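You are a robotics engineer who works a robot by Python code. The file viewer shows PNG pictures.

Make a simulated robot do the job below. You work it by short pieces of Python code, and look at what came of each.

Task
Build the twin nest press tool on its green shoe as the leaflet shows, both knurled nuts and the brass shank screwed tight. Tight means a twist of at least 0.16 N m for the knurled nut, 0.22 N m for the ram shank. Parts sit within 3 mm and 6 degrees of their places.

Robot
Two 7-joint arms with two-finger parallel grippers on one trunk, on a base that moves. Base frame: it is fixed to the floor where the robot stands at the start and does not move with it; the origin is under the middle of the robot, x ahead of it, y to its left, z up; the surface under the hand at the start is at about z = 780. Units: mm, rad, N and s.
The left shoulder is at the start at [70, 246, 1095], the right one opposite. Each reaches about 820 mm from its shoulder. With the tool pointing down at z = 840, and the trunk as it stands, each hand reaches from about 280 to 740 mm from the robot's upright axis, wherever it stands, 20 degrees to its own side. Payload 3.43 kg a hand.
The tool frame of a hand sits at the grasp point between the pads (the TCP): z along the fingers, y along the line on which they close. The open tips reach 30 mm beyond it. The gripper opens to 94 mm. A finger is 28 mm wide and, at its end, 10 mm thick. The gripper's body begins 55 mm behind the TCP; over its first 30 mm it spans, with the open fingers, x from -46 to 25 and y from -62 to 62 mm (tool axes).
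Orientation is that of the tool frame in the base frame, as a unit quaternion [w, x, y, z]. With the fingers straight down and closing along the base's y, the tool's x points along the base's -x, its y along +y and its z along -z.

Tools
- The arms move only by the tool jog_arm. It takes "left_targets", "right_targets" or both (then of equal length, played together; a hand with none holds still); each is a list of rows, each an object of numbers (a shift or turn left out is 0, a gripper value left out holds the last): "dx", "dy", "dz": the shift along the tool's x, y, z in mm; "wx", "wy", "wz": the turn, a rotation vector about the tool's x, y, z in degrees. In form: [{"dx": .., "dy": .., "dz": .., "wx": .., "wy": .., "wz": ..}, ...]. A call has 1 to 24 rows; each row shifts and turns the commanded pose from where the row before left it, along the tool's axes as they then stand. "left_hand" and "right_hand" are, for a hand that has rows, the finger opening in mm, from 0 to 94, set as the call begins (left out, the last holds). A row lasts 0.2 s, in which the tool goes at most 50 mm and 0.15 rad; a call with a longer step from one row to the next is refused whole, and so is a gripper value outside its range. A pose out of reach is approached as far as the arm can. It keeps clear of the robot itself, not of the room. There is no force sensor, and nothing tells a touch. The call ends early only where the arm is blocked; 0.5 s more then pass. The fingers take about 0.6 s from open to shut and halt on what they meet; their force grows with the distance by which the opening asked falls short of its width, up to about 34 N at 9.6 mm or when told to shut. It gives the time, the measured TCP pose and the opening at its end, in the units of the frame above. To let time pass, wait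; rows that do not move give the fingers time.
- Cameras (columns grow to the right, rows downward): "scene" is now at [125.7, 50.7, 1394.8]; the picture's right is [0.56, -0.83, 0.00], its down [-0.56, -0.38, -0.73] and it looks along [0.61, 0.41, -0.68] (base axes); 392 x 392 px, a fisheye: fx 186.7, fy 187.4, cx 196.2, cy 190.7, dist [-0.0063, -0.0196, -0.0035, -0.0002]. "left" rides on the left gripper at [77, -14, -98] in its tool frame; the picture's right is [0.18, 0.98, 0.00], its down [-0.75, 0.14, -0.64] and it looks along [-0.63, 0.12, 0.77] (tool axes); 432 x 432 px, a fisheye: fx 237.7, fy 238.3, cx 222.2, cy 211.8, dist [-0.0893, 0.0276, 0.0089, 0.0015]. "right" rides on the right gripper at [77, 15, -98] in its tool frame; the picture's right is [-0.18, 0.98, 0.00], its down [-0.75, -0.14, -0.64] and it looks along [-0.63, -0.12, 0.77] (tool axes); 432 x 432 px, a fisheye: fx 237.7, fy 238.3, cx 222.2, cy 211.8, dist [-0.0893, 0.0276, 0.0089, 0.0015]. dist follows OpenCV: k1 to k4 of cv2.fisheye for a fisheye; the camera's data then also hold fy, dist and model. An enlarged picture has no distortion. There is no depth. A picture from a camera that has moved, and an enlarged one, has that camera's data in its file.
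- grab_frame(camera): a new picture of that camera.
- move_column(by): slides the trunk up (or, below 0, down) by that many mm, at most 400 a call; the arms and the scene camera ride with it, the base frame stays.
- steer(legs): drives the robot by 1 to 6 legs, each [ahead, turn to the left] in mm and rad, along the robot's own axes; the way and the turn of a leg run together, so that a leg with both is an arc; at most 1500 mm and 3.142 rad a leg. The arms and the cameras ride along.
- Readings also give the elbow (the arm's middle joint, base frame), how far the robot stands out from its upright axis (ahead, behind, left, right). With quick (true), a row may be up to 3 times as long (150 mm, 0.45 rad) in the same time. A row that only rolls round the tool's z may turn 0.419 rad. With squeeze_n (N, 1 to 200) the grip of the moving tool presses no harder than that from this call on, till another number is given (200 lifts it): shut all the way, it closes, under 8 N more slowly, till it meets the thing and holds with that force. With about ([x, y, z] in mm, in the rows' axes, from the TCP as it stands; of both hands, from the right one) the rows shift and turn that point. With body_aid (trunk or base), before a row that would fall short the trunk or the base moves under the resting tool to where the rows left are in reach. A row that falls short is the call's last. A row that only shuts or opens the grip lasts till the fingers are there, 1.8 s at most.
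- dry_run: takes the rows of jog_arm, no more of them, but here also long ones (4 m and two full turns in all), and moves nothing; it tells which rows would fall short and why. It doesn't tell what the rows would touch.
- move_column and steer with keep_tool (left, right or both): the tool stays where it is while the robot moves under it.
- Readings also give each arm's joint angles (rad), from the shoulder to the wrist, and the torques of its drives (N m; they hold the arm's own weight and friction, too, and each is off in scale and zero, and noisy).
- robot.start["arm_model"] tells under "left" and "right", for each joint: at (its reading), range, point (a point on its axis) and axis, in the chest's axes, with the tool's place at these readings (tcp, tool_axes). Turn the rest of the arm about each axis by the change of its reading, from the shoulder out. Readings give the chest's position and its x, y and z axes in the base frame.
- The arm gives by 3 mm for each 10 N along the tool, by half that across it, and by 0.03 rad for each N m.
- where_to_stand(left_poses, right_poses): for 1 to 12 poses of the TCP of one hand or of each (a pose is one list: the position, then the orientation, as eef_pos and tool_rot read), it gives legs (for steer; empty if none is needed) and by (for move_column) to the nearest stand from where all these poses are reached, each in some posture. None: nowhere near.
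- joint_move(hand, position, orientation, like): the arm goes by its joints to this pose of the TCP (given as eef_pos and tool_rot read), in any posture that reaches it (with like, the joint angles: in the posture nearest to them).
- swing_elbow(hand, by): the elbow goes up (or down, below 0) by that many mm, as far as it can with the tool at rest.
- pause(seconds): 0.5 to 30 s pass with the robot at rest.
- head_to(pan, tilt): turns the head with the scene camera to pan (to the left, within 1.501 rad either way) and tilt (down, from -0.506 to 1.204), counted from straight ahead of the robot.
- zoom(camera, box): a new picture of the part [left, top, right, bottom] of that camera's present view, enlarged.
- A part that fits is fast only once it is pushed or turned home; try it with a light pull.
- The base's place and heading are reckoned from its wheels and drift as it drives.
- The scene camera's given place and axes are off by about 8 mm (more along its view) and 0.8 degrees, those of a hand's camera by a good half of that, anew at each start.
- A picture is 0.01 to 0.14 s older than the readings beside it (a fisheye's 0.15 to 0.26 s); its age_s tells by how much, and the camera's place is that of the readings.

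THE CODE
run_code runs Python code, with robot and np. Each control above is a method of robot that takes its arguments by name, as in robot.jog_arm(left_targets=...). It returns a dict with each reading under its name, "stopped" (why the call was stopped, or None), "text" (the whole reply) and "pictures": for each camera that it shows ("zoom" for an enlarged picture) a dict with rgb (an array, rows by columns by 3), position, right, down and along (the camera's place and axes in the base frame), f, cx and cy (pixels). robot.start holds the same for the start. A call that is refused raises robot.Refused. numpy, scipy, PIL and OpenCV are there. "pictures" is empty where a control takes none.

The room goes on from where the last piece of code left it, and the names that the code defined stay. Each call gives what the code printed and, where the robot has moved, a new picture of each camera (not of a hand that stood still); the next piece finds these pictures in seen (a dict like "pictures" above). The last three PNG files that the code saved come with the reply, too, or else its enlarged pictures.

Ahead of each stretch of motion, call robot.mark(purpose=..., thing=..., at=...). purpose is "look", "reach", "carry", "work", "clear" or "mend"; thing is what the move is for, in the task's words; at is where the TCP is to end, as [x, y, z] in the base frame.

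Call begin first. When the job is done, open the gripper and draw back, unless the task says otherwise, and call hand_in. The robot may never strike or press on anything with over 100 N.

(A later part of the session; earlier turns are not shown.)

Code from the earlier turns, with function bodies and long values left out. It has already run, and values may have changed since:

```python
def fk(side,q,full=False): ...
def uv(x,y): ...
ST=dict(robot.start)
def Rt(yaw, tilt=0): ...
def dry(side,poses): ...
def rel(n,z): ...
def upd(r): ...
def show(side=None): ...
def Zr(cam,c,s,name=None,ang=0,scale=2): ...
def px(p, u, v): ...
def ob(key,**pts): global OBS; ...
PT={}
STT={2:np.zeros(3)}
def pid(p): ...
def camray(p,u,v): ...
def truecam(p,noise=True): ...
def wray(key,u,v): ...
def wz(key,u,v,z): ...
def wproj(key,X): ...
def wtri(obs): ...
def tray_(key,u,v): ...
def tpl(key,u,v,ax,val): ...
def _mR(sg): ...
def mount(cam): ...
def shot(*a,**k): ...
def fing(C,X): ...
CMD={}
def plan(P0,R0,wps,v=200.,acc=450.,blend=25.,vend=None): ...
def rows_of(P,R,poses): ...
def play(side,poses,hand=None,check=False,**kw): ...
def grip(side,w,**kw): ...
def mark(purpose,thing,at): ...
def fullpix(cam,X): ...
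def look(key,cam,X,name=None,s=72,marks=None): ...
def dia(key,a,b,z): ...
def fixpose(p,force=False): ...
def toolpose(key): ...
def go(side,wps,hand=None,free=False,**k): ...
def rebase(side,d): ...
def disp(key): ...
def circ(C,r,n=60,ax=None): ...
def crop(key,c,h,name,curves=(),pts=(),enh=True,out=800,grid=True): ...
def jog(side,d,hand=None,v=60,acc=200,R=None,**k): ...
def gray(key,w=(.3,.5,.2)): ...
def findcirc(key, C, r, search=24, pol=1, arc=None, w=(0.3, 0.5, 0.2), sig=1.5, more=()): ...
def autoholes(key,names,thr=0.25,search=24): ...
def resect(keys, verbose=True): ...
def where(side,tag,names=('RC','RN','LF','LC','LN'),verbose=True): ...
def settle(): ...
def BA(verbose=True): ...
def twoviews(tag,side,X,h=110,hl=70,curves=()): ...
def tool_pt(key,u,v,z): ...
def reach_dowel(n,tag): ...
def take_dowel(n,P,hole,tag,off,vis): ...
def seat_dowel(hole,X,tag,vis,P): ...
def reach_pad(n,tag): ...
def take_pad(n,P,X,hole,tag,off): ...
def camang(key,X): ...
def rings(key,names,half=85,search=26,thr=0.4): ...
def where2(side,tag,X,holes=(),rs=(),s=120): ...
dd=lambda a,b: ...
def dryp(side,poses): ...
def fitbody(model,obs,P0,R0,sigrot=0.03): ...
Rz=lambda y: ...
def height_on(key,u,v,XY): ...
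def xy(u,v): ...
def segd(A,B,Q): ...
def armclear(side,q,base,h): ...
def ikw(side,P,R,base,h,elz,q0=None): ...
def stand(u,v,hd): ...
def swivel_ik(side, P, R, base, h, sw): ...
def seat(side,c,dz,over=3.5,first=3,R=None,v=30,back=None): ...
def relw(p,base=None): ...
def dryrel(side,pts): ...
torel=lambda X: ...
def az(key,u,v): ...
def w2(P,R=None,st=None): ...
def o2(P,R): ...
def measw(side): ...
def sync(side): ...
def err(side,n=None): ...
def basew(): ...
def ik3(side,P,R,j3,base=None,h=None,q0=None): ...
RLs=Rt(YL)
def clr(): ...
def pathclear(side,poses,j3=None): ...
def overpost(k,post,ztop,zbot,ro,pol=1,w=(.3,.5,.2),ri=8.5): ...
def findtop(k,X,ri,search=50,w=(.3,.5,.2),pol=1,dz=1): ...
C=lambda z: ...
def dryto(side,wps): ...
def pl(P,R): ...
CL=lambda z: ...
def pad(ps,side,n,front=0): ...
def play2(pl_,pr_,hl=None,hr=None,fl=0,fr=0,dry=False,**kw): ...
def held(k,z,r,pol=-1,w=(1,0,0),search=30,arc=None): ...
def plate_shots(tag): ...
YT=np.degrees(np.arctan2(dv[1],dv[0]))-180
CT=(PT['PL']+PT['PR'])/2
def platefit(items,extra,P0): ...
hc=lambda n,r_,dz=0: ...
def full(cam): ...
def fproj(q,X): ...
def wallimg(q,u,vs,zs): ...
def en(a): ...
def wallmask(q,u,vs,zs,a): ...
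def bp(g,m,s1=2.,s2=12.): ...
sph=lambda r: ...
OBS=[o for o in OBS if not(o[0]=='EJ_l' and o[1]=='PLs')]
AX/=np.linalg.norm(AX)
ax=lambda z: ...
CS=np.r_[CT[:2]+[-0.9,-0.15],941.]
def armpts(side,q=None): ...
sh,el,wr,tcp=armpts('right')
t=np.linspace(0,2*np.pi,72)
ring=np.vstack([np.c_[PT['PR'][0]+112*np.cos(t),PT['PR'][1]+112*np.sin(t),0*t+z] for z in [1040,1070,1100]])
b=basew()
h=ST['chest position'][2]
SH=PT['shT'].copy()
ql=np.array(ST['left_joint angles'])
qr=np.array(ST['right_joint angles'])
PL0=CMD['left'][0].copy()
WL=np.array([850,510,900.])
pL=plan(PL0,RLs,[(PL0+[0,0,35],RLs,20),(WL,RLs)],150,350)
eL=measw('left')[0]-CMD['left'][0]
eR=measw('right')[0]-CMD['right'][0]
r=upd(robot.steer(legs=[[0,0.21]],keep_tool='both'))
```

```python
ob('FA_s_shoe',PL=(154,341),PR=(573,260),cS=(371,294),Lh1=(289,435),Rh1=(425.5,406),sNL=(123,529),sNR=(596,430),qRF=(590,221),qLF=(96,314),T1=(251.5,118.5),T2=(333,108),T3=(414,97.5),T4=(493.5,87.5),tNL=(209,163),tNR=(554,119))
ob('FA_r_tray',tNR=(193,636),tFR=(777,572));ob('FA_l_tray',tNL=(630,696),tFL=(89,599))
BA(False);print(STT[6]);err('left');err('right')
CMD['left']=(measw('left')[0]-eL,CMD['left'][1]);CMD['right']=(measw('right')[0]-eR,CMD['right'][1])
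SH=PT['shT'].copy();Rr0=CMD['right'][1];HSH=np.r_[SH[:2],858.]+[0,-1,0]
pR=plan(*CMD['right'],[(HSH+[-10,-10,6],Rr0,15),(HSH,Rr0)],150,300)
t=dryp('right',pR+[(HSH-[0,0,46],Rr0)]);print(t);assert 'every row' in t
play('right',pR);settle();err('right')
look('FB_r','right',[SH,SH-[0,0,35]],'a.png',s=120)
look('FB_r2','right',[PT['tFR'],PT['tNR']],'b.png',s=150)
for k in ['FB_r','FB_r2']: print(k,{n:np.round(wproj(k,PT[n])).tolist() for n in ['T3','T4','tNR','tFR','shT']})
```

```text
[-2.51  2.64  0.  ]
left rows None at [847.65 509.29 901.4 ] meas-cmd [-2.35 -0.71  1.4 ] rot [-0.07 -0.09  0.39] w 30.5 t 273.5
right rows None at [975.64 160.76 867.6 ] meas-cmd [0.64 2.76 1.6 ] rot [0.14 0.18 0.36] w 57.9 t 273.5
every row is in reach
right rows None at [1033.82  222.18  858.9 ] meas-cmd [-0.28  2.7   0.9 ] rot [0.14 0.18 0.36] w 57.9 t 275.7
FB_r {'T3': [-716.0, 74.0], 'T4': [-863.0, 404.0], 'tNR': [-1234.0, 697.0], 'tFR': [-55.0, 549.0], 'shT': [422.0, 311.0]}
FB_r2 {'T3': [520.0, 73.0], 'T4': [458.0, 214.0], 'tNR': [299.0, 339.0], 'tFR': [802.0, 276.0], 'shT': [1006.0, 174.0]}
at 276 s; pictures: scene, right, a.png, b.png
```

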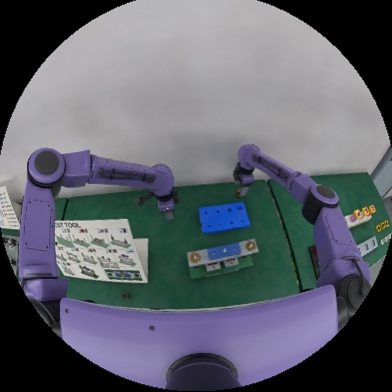

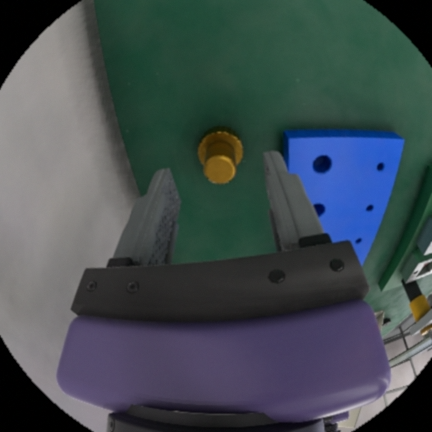

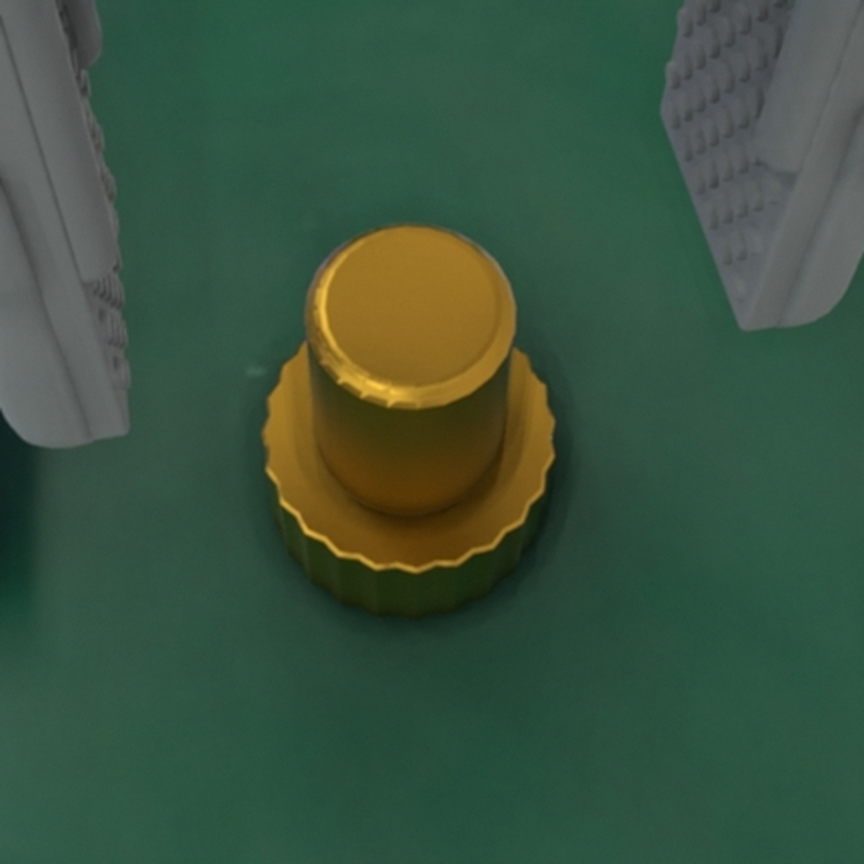

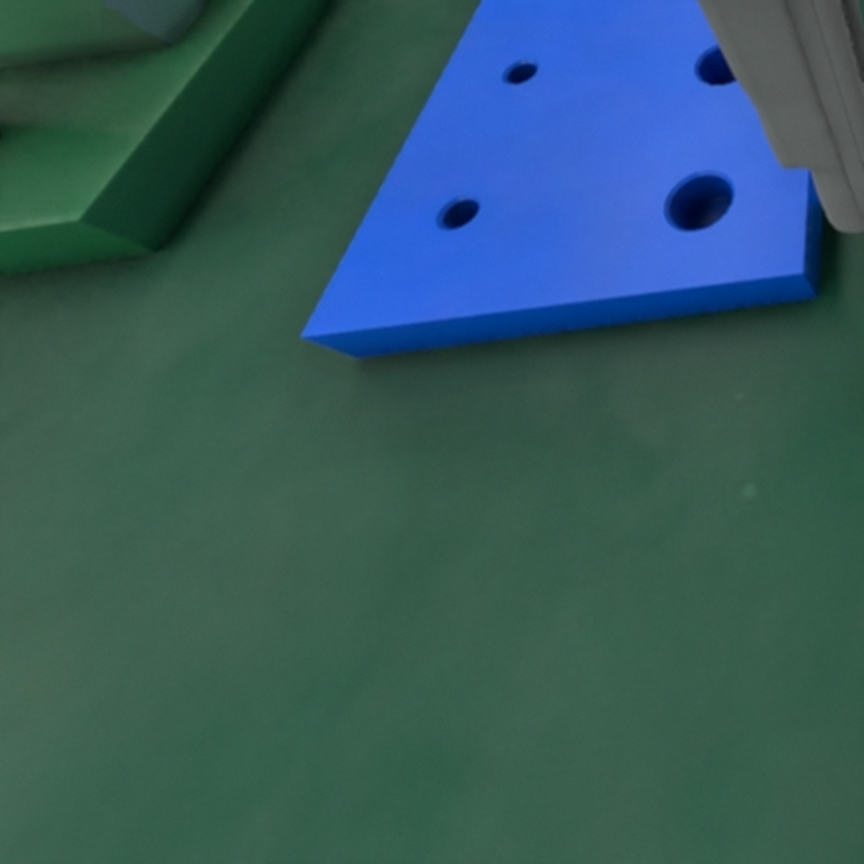

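```python
ob('FB_r2',T3=(520,73),T4=(458,214),tNR=(301,337),tFR=(804,274));ob('FB_r',shT=(412,305))
k='FB_r';P,R=resect([k]);e,Xn=tool_pt(k,412,305,821.8);print(e,Xn)
crop(k,(412,420),240,'a.png',[circ(Xn,9.5),circ(np.r_[Xn[:2],794.5],17),circ(np.r_[Xn[:2],778.7],17)])
d=Rr0@np.array([e[0],e[1],P[2]-813.0]);print(d)
P0=CMD['right'][0].copy()
play('right',plan(P0,Rr0,[(P0+[d[0],d[1],-18],Rr0,8),(P0+d,Rr0)],80,200),hand=52);err('right');grip('right',0)
look('FC_r','right',[SH,SH-[0,0,35]],'b.png',s=120)
```

```text
resect right [1034.02  221.53  860.18] n 5 chi2 41.8 true-cmd [-0.08  2.05  2.18]
[ 0.67  0.44 38.38] [1033.68  220.8   821.8 ]
[ -0.22  -0.77 -47.18]
right rows None at [1035.52  220.99  812.7 ] meas-cmd [1.65 2.28 1.88] rot [0.14 0.18 0.36] w 52.0 t 277.3
right rows None at [1035.82  220.89  812.3 ] meas-cmd [1.95 2.18 1.48] rot [0.14 0.18 0.45] w 33.1 t 278.6
at 279 s; pictures: scene, right, a.png, b.png
```

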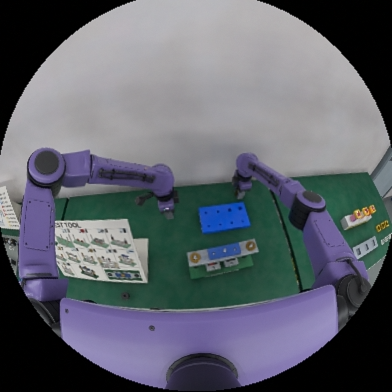

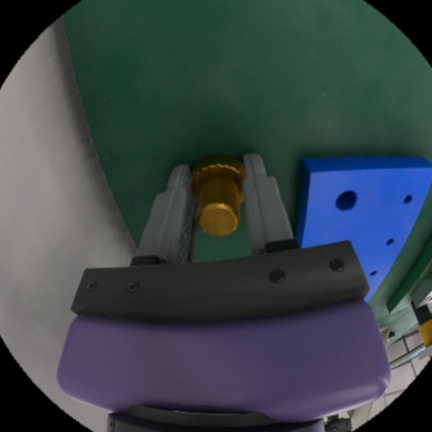

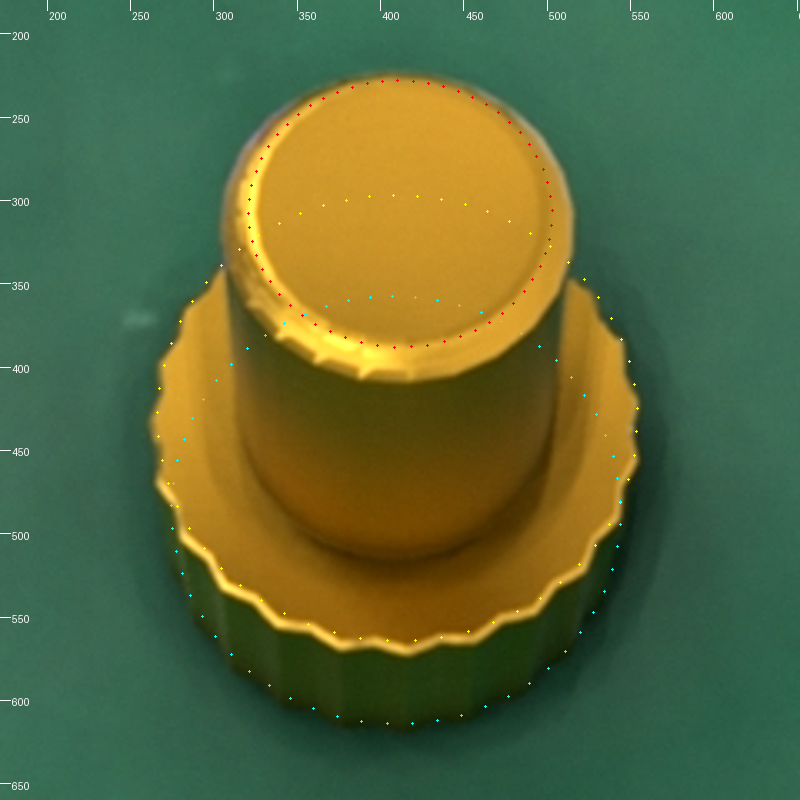

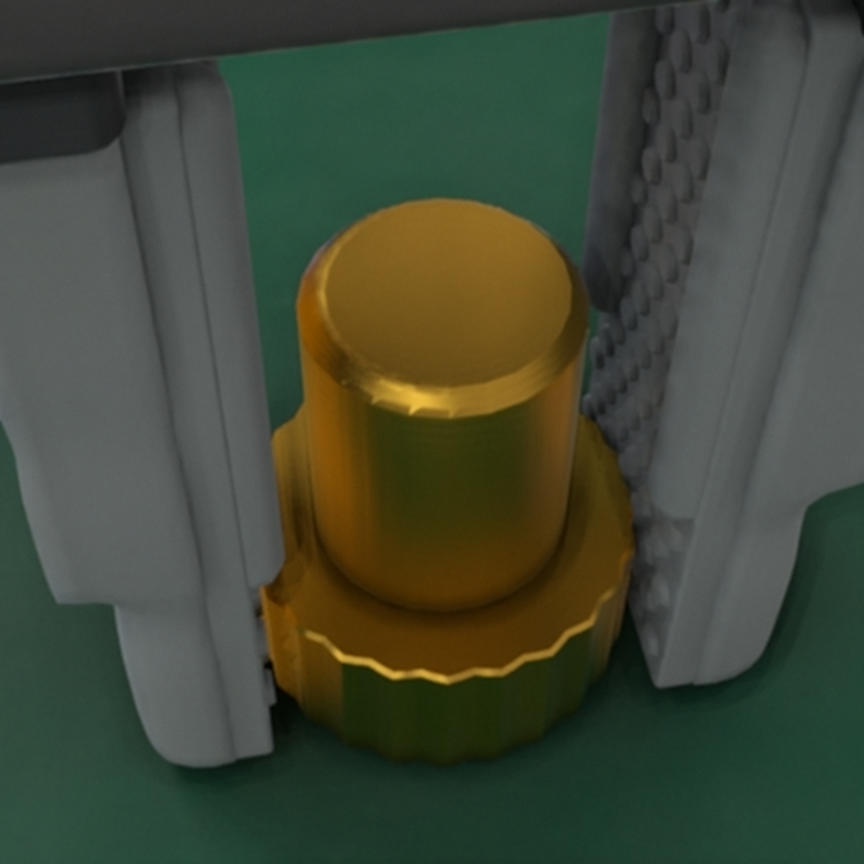

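```python
k='FC_r';P,R=toolpose(k);eS,_=tool_pt(k,444,290,821.8);print(P,eS)
CS=PT['cS'].copy();Y0=YT+180+178
P0=CMD['right'][0].copy();HP=np.r_[CS[:2],979.]+[-1.0,-2.0,0]
pR=plan(*CMD['right'],[(P0+[-2,0,45],Rr0,20),(np.array([930,235,950.]),Rt(165),60),(np.array([790,280,990.]),Rt(240),50),(HP+[14,0,7],Rt(Y0-4),10),(HP,Rt(Y0))],200,400)
for p,R_ in pR: print(p,round(np.degrees(np.arctan2(-R_[0,1],R_[1,1]))),end=' | ')
sub=pR[1::2]+[pR[-1],(HP-[0,0,18],Rt(Y0))];t=dryp('right',sub);print(t,len(pR));assert 'every row' in t
mark('carry','ram shank',np.r_[CS[:2],972])
play('right',pR);settle();err('right');show('right')
look('FD_r','right',np.r_[CS[:2],955],'a.png',s=140)
look('FD_r2','right',[PT['PL'],PT['sNL'],PT['Lh1']],'b.png',s=150)
look('FD_l','left',np.r_[CS[:2],940],'c.png',s=72)
for k in ['FD_r','FD_r2','FD_l']: print(k,{n:np.round(wproj(k,PT[n])).tolist() for n in ['PL','PR','cS','sNL','sFL','qLF','qRF','qRN','Lc1','Lc2','Rc1','T1']})
```

```text
[1035.5   220.74  812.14] [-1.27 -0.16 -9.66]
[1033.53  218.71  818.6 ] 107 | [1032.15  218.76  841.92] 107 | [1022.95  220.14  863.17] 111 | [1011.47  221.97  874.69] 119 | [997.9  224.14 887.23] 127 | [984.33 226.31 899.77] 134 | [970.75 228.49 912.29] 142 | [956.65 231.06 924.07] 150 | [941.8  234.2  934.79] 157 | [926.3 237.9 944.3] 165 | [913.54 241.23 950.98] 173 | [900.44 244.9  956.86] -180 | [886.82 248.97 962.  ] -172 | [872.66 253.43 966.38] -164 | [858.31 258.04 970.48] -157 | [843.96 262.66 974.58] -149 | [829.76 267.18 978.58] -141 | [816.75 271.04 981.78] -134 | [804.91 274.25 984.2 ] -126 | [792.05 277.36 986.23] -118 | [774.74 280.88 987.91] -110 | [759.45 283.27 988.23] -103 | [745.56 284.88 987.61] -95 | [731.84 286.38 986.87] -87 | [720.98 287.52 986.07] -80 | [706.92 288.16 981.66] -76 | [701.61 288.16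 979.  ] -74 | every row is in reach 27
right rows None at [700.77 287.15 980.2 ] meas-cmd [-0.84 -1.01  1.2 ] rot [ 0.09 -0.07  0.35] w 33.1 t 286.0
right [703.3 284.5 980.2] yaw -74.15 tilt -0.07 roll 0.09 w 33.1 q [ 1.15  0.81  1.66  2.38 -1.28 -1.98 -2.62] elb [722.7, -50.8, 1163.5]
t 286.0 base [381.6, 330.1, 0.173] chest [380.3, 329.2, 1251.9]
FD_r {'PL': [676.0, 1599.0], 'PR': [310.0, 4.0], 'cS': [433.0, 459.0], 'sNL': [940.0, 1584.0], 'sFL': [251.0, 1816.0], 'qLF': [436.0, 2046.0], 'qRF': [182.0, 38.0], 'qRN': [426.0, 0.0], 'Lc1': [735.0, 1094.0], 'Lc2': [638.0, 771.0], 'Rc1': [604.0, 672.0], 'T1': [-377.0, 1062.0]}
FD_r2 {'PL': [326.0, 517.0], 'PR': [142.0, -282.0], 'cS': [204.0, -55.0], 'sNL': [458.0, 509.0], 'sFL': [113.0, 625.0], 'qLF': [205.0, 740.0], 'qRF': [78.0, -265.0], 'qRN': [200.0, -284.0], 'Lc1': [355.0, 264.0], 'Lc2': [307.0, 102.0], 'Rc1': [289.0, 52.0], 'T1': [-202.0, 248.0]}
FD_l {'PL': [659.0, 880.0], 'PR': [333.0, 666.0], 'cS': [475.0, 705.0], 'sNL': [461.0, 1189.0], 'sFL': [201.0, 1145.0], 'qLF': [509.0, 995.0], 'qRF': [239.0, 701.0], 'qRN': [331.0, 705.0], 'Lc1': [400.0, 1033.0], 'Lc2': [350.0, 959.0], 'Rc1': [332.0, 935.0], 'T1': [-24.0, 954.0]}
at 286 s; pictures: scene, right, a.png, b.png, c.png
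```

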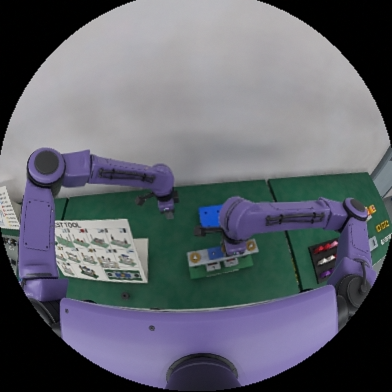

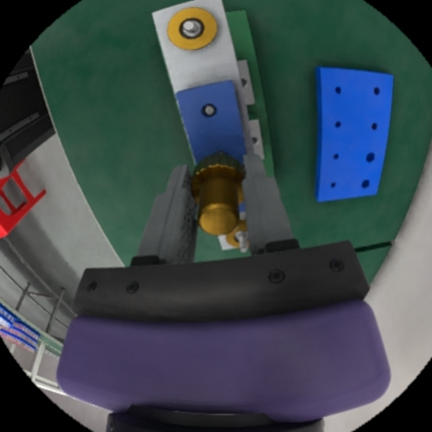

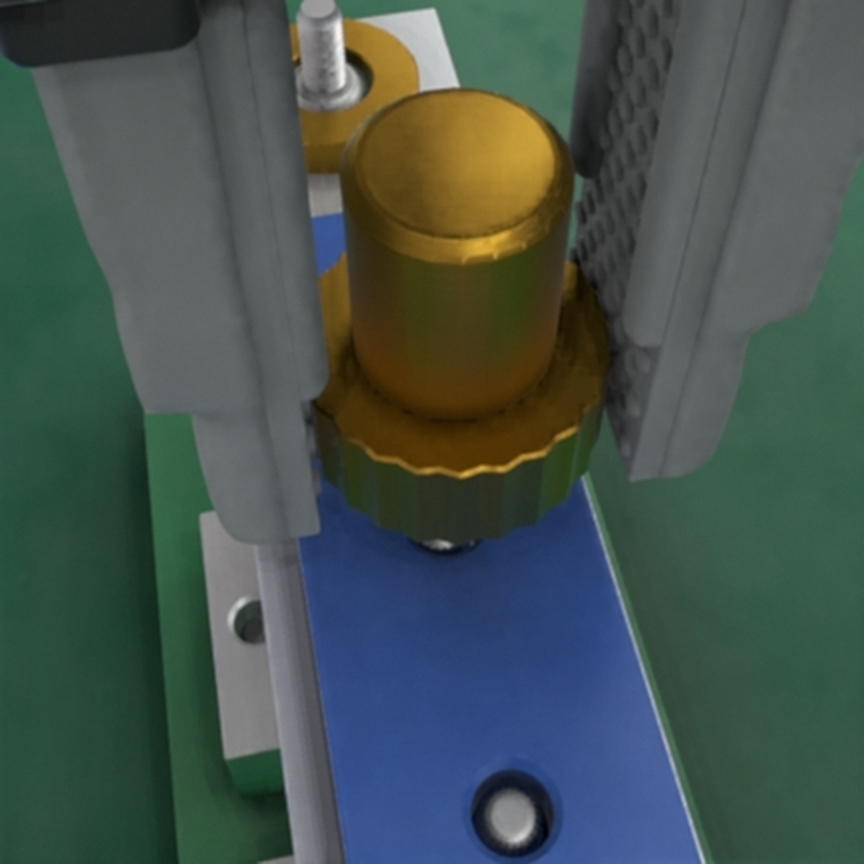

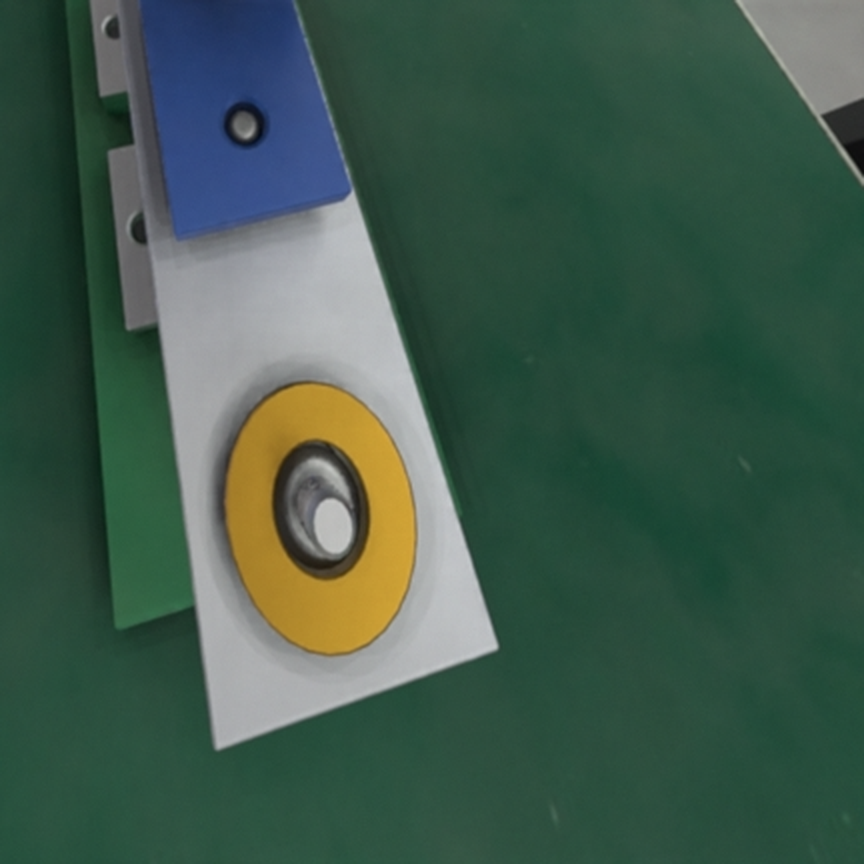

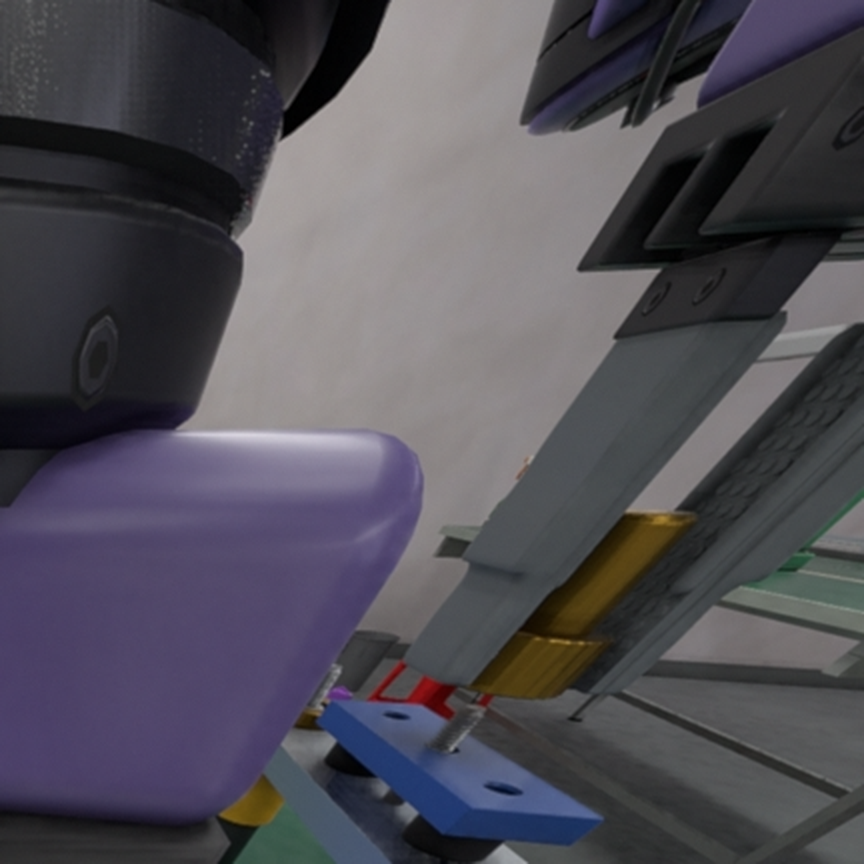

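```python
ob('FD_r2',PL=(333,526),sFL=(117,630),qLF=(216,750),Lc4=(127,331),Lc3=(109,150));ob('FD_r',PR=(318,5),qRN=(436,9),Rc4=(201,515),Lc3=(227,758)) if False else ob('FD_r',PR=(318,5),qRN=(436,9))
k='FD_r';P,R=resect([k]);
for n in ['Lc3','Lc4','Rc3','Rc4']: print(n,wproj('FD_r2',PT[n]),wproj('FD_r',PT[n]))
eS,XS=tool_pt(k,458,161,P[2]+9.3);print(eS)
ax=lambda z:P+R@[eS[0],eS[1],z]
crop(k,(450,400),330,'a.png',[circ(ax(-9.3),9.2),circ(ax(18.3),17),circ(ax(33.7),17),circ(np.r_[CS[:2],927],4),circ(np.r_[CS[:2],927],5.7),circ(np.r_[CS[:2]+36*AX[:2],927],5.7)])
print('stud-shank',CS-ax(33.7))
def rollposes(side,dyaw,dz,step=22.,P0=None,R0=None):
    P0=CMD[side][0] if P0 is None else P0;R0=CMD[side][1] if R0 is None else R0
    A=abs(dyaw);n=int(np.ceil(A/step))+2 if A>2*step else max(2,int(np.ceil(A/step*2)))
    w=np.ones(n)
    if n>4: w[0]=w[-1]=.35;w[1]=w[-2]=.75
    s=np.cumsum(w)/w.sum()
    return [(P0+[0,0,dz*a],Rz(dyaw*a)@R0) for a in s]
Pq=CMD['right'][0]-[0,0,10];print(dryp('right',[(Pq,CMD['right'][1])]+rollposes('right',-312,0,P0=Pq)))
```

```text
resect right [702.1  286.34 980.47] n 7 chi2 63.1 true-cmd [ 0.49 -1.82  1.47]
Lc3 [109.16 151.35] [243.73 869.78]
Lc4 [127.82 330.43] [ 280.97 1227.39]
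Rc3 [ 88.35 -25.79] [202.16 516.05]
Rc4 [100.88  96.98] [227.18 761.23]
[-1.52 -0.27 -9.3 ]
stud-shank [ 0.28  5.32 -5.41]
every row is in reach
at 286 s; pictures: scene, a.png
```

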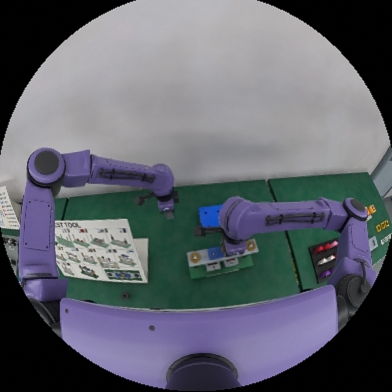

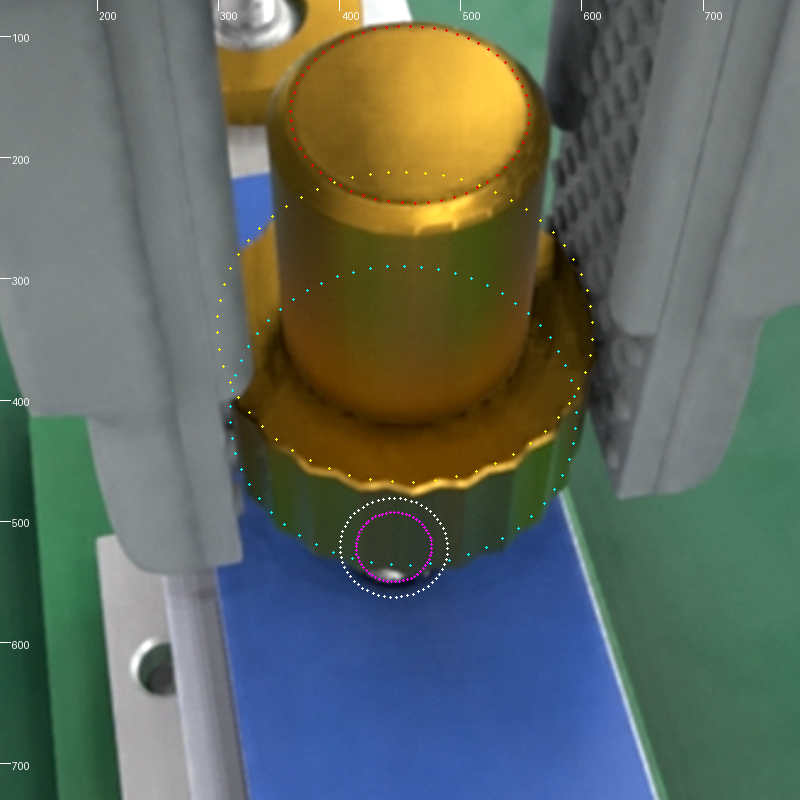

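```python
ob('FD_r',Rc3=(201,515),Rc4=(227,758));BA(False);print(STT[6])
k='FD_r';P,R=toolpose(k);eS,XS=tool_pt(k,458,161,P[2]+9.3);c=PT['cS']-(P+R@[eS[0]+.2,eS[1],33.7]);print(P,eS,c)
jog('right',[c[0],c[1],-3],v=25,acc=100);settle()
look('FE_r','right',np.r_[CS[:2],955],'a.png',s=140)
look('FE_r2','right',[PT['PL'],PT['sNL'],PT['Lh1']],'b.png',s=150)
look('FE_l','left',np.r_[CS[:2],940],'c.png',s=72)
for k in ['FE_r','FE_r2']: print(k,{n:np.round(wproj(k,PT[n])).tolist() for n in ['PL','PR','sFL','qLF','qRN','Lc3','Lc4','Rc3','Rc4']})
```

```text
[-1.97  2.2   0.  ]
[701.9  286.4  979.96] [-1.64 -0.22 -9.3 ] [ 0.4   5.18 -4.81]
right rows 3 at [702.4  289.62 976.1 ] meas-cmd [ 0.38 -3.72  0.1 ] rot [ 0.09 -0.07  0.22] w 33.1 t 286.9
FE_r {'PL': [676.0, 1606.0], 'PR': [288.0, 15.0], 'sFL': [233.0, 1843.0], 'qLF': [438.0, 2057.0], 'qRN': [403.0, 20.0], 'Lc3': [213.0, 885.0], 'Lc4': [252.0, 1243.0], 'Rc3': [169.0, 533.0], 'Rc4': [196.0, 777.0]}
FE_r2 {'PL': [323.0, 488.0], 'PR': [133.0, -290.0], 'sFL': [106.0, 604.0], 'qLF': [207.0, 709.0], 'qRN': [189.0, -287.0], 'Lc3': [97.0, 136.0], 'Lc4': [116.0, 311.0], 'Rc3': [75.0, -37.0], 'Rc4': [88.0, 83.0]}
at 287 s; pictures: scene, right, a.png, b.png, c.png
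```

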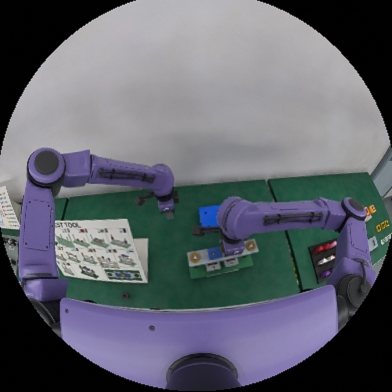

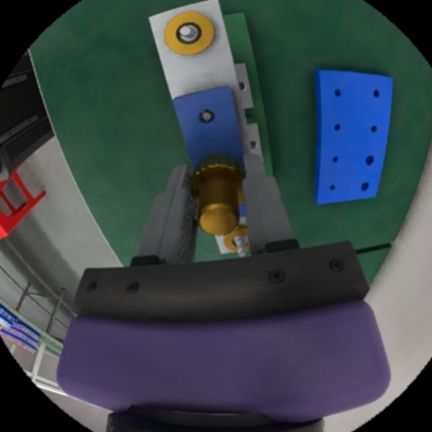

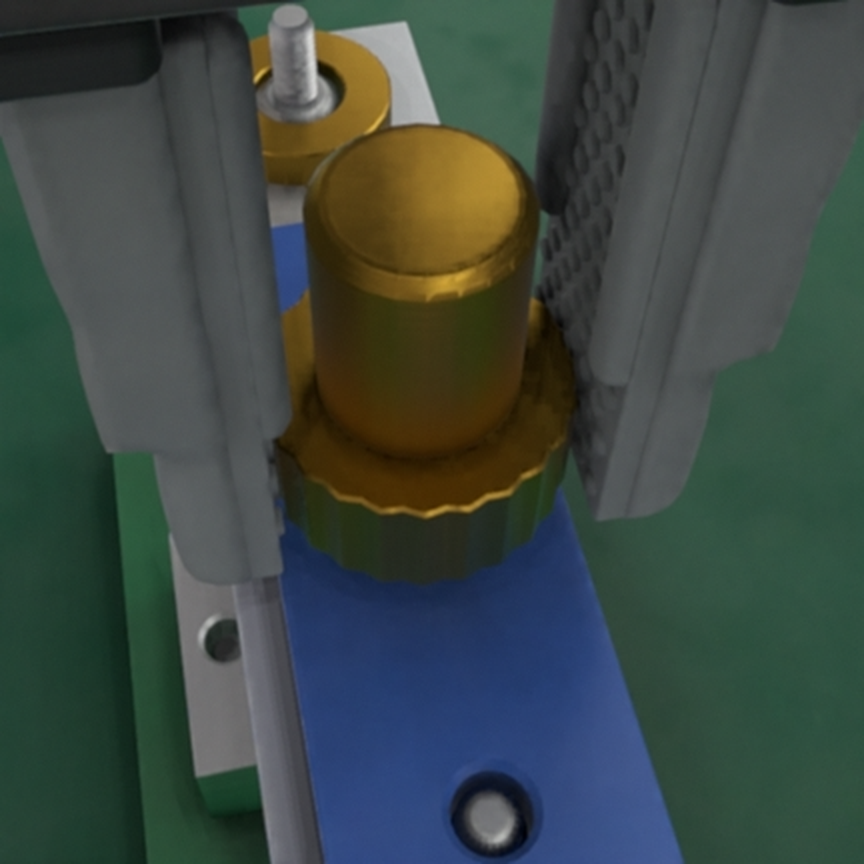

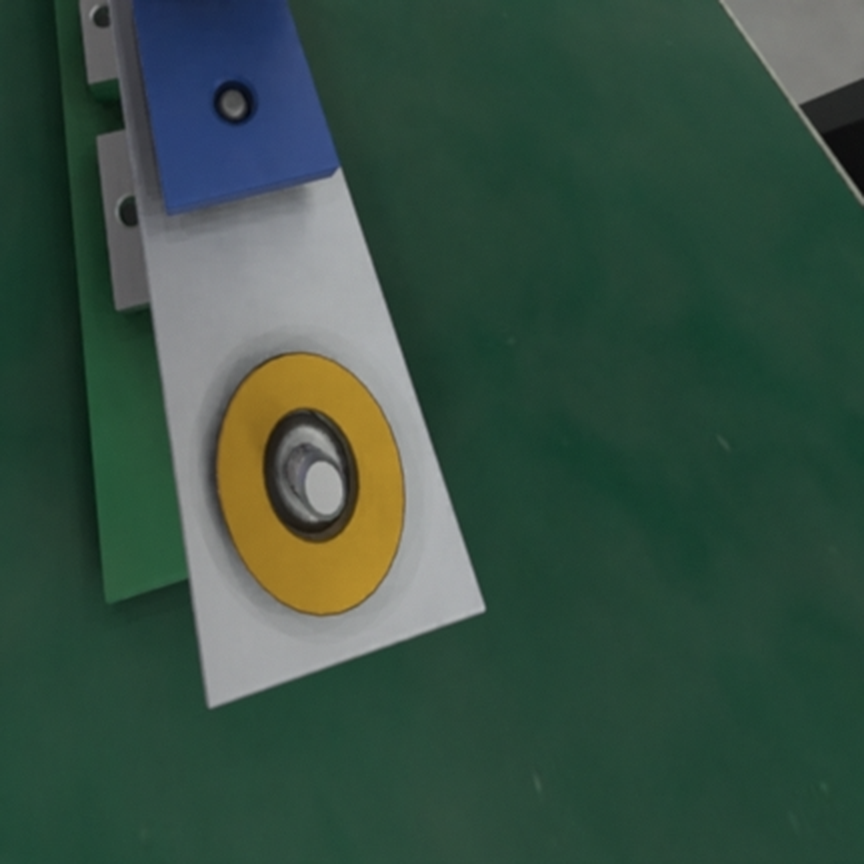

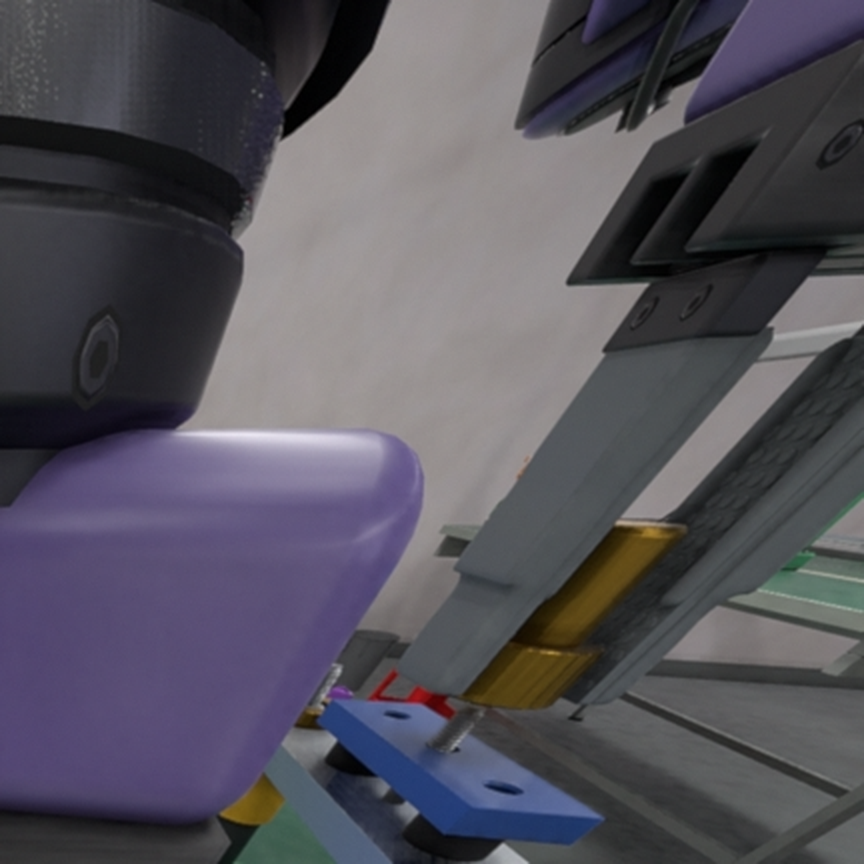

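```python
ob('FE_r2',PL=(323,488),sFL=(106,603),qLF=(208,709),Lc4=(116,311),Lc3=(97,136));ob('FE_r',PR=(289,14),qRN=(406,21),Rc4=(196,777))
k='FE_r';P,R=resect([k]);eS,XS=tool_pt(k,423,199,P[2]+9.3);print(eS)
c=PT['cS']-(P+R@[eS[0]+.2,eS[1],33.7]);print('stud-shank',c)
print('left pin',wz(k,491,818,924)-(PT['cS']+36*AX))
ax=lambda z:P+R@[eS[0]+.2,eS[1],z]
crop('FE_l',(500,680),120,'a.png',[circ(ax(33.7),17),circ(ax(18.3),17),circ(PT['cS'],3),circ(np.r_[PT['cS'][:2],927],4)])
print(ST['right_joint torques'])
```

```text
resect right [702.98 290.16 977.41] n 8 chi2 7.4 true-cmd [ 0.97 -3.18  1.41]
[-1.43 -0.26 -9.3 ]
stud-shank [-0.58  1.2  -2.26]
left pin [ -0.11  -0.27 -17.45]
[10.88, -0.46, 8.1, 1.95, -0.02, -0.19, 0.12]
at 287 s; pictures: a.png
```

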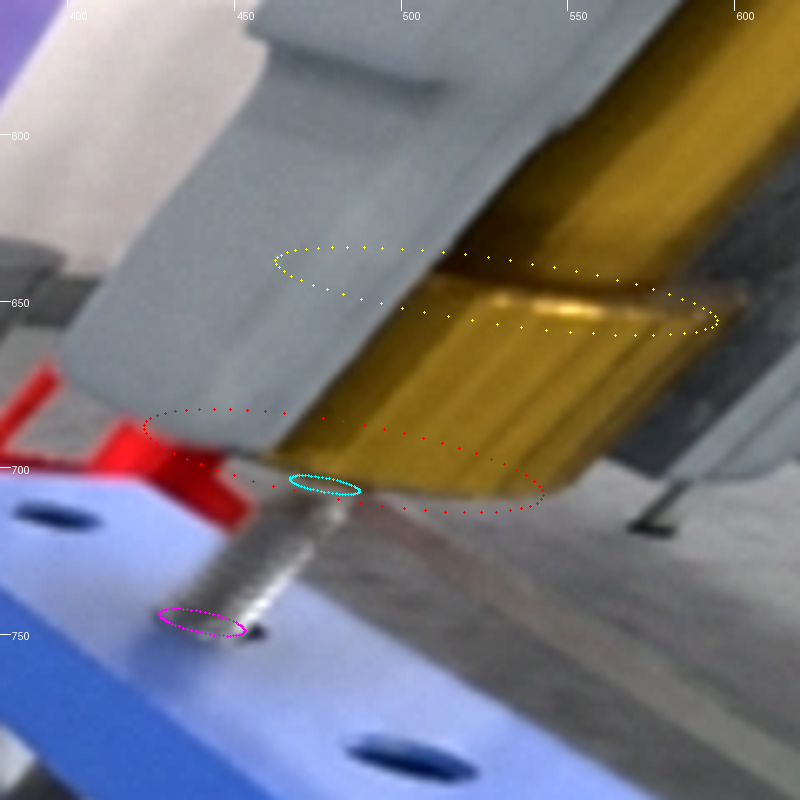

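```python
P0,Rq=CMD['right'];P0=P0.copy()
play('right',[(P0+[-.6,1.3,-1.5],Rq),(P0+[-.6,1.3,-4],Rq),(P0+[-.6,1.3,-6.5],Rq),(P0+[-.6,1.3,-8],Rq),(P0+[-.6,1.3,-8],Rq)]);err('right');print(ST['right_joint torques'])
look('FF_l','left',np.r_[CS[:2],940],None,s=72);crop('FF_l',(500,680),120,'a.png')
look('FF_r','right',np.r_[CS[:2],955],'b.png',s=140)
```

```text
right rows None at [701.68 292.82 973.3 ] meas-cmd [ 0.27 -1.82  5.3 ] rot [ 0.14 -0.39  0.38] w 33.1 t 288.5
[8.99, -0.83, 5.43, 0.57, 0.03, -0.04, 0.15]
at 289 s; pictures: scene, right, a.png, b.png
```

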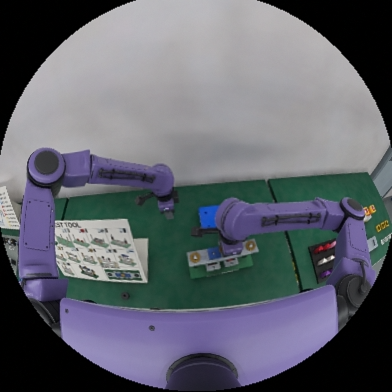

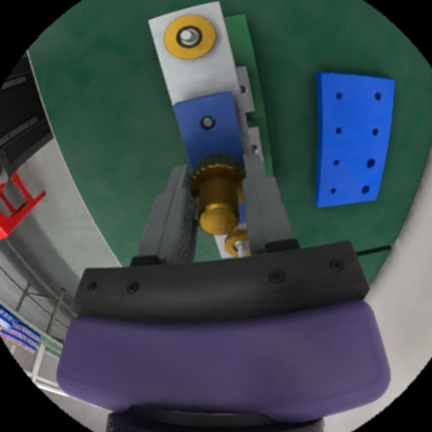

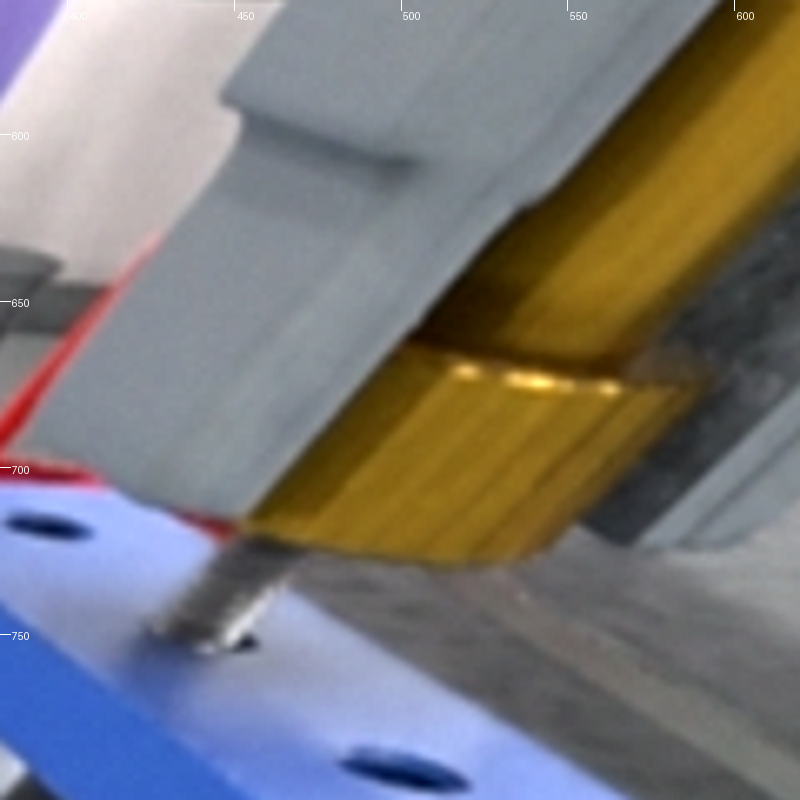

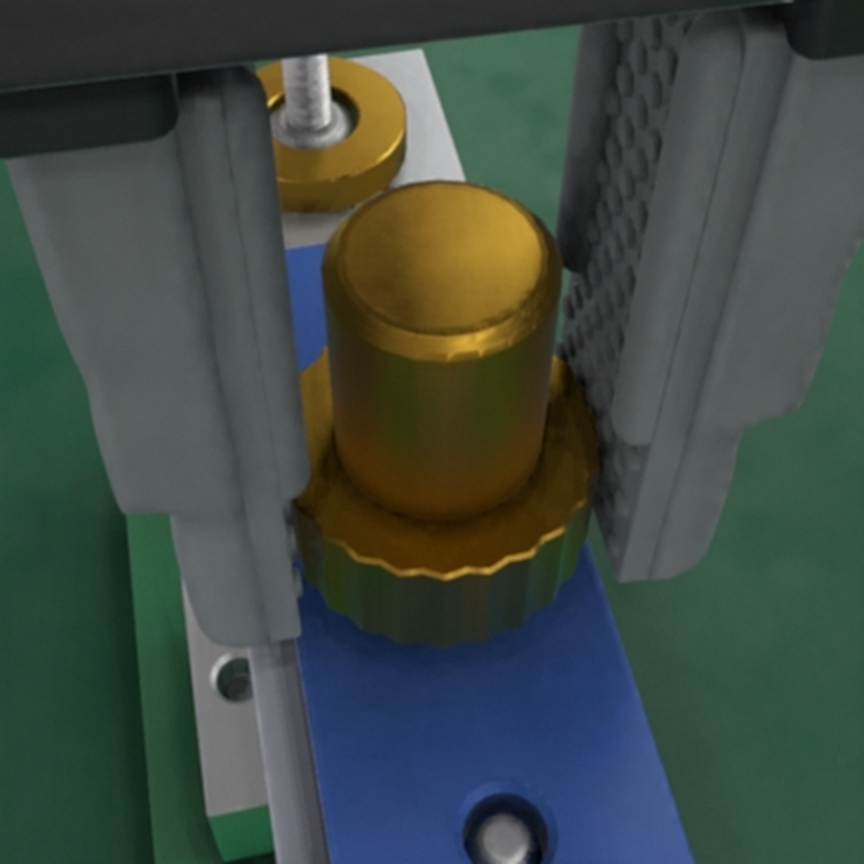

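```python
look('FF_r2','right',[PT['PL'],PT['sNL'],PT['Lh1']],'a.png',s=150)
def track(k_new,k_old,names,half=22,search=30):
    import cv2
    A=np.asarray(disp(k_old).convert('L')).astype(np.float32);B=np.asarray(disp(k_new).convert('L')).astype(np.float32)
    for n in names:
        o=[x for x in OBS if x[0]==k_old and x[1]==n][0];u,v=o[2:];p=wproj(k_new,PT[n])
        if min(u,v,*p)<half+2 or max(u,v,*p)>A.shape[0]-half-2: continue
        T=cv2.getRectSubPix(A,(2*half+1,)*2,(float(u),float(v)));W=cv2.getRectSubPix(B,(2*(half+search)+1,)*2,(float(p[0]),float(p[1])))
        M=cv2.matchTemplate(W,T,cv2.TM_CCOEFF_NORMED);j,i=np.unravel_index(M.argmax(),M.shape)
        q=p+[i-search,j-search];print(n,q,'%.2f'%M.max())
        if M.max()>0.7: ob(k_new,**{n:tuple(q)})
track('FF_r2','FE_r2',['PL','sFL','qLF','Lc4','Lc3']);ob('FF_r',qRN=(422,50))
k='FF_r';P,R=resect([k]);eS,XS=tool_pt(k,442,256,P[2]+9.3);print(eS)
c=PT['cS']-(P+R@[eS[0]+.2,eS[1],33.7]);print('stud-shank',c,'axis tilt',np.degrees(R[:2,2]))
```

```text
PL [324.64 464.53] 0.99
sFL [107.43 592.04] 0.99
qLF [207.5  690.11] 1.00
Lc4 [117.56 298.91] 1.00
Lc3 [ 98.97 123.42] 1.00
resect right [701.82 293.38 973.52] n 6 chi2 8.0 true-cmd [ 0.4  -1.25  5.52]
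[-1.42 -0.17 -9.3 ]
stud-shank [ 0.45 -2.03  1.63] axis tilt [0.22 0.1 ]
at 289 s; pictures: a.png
```

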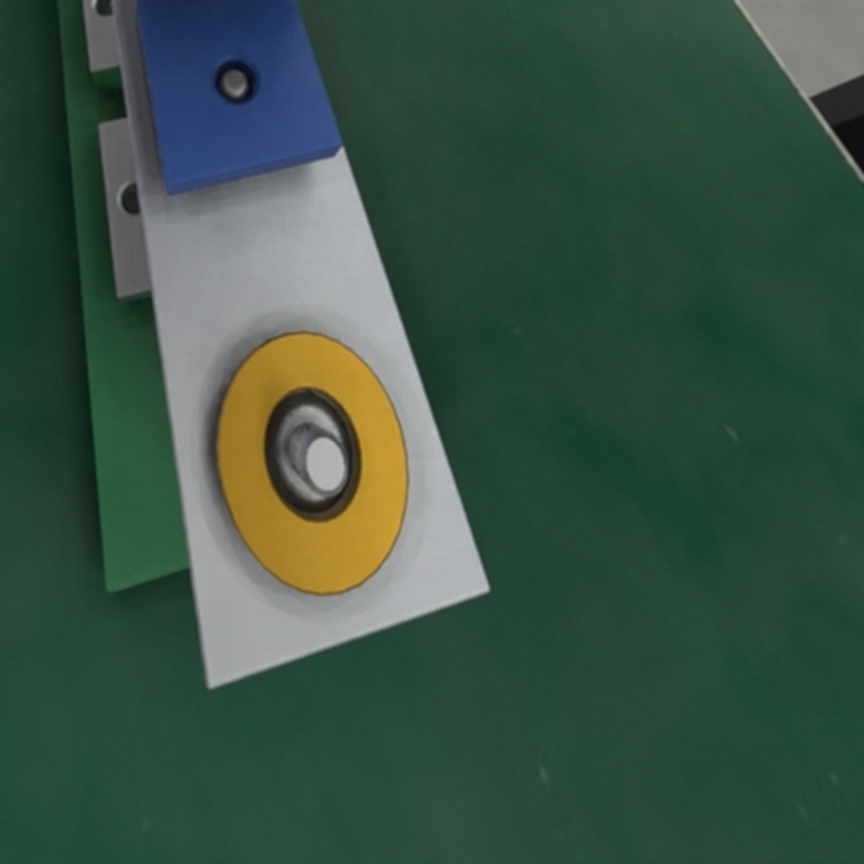

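```python
P0,Rq=CMD['right'];P0=P0.copy()
play('right',[(P0+[.2,-1.0,2.0],Rq),(P0+[.4,-2.2,2.0],Rq),(P0+[.4,-2.2,1.5],Rq),(P0+[.4,-2.2,1.5],Rq)]);err('right');print(ST['right_joint torques'])
look('FG_l','left',np.r_[CS[:2],940],None,s=72);crop('FG_l',(500,680),120,'a.png')
look('FG_r','right',np.r_[CS[:2],955],'b.png',s=140)
look('FG_r2','right',[PT['PL'],PT['sNL'],PT['Lh1']],None,s=150)
track('FG_r2','FE_r2',['PL','sFL','qLF','Lc4','Lc3']);track('FG_r','FF_r',['qRN'])
k='FG_r';P,R=resect([k]);c=PT['cS']-(P+R@[eS[0]+.2,eS[1],33.7]);print('stud-shank',c,'axis tilt',np.degrees(R[:2,2]))
```

```text
right rows None at [702.39 290.12 970.6 ] meas-cmd [ 0.58 -2.32  1.1 ] rot [ 0.11 -0.23  0.38] w 33.1 t 289.8
[9.98, -0.45, 7.88, 3.02, 0.26, 0.27, 0.09]
PL [327.81 494.59] 0.96
sFL [103.05 610.68] 0.99
qLF [206.6  728.03] 1.00
Lc4 [113.83 309.53] 1.00
Lc3 [ 94.19 130.68] 1.00
qRN [423.02  47.09] 1.00
resect right [702.31 290.33 970.72] n 6 chi2 9.2 true-cmd [ 0.5  -2.11  1.22]
stud-shank [0.01 1.03 4.43] axis tilt [0.14 0.09]
at 290 s; pictures: scene, right, a.png, b.png
```

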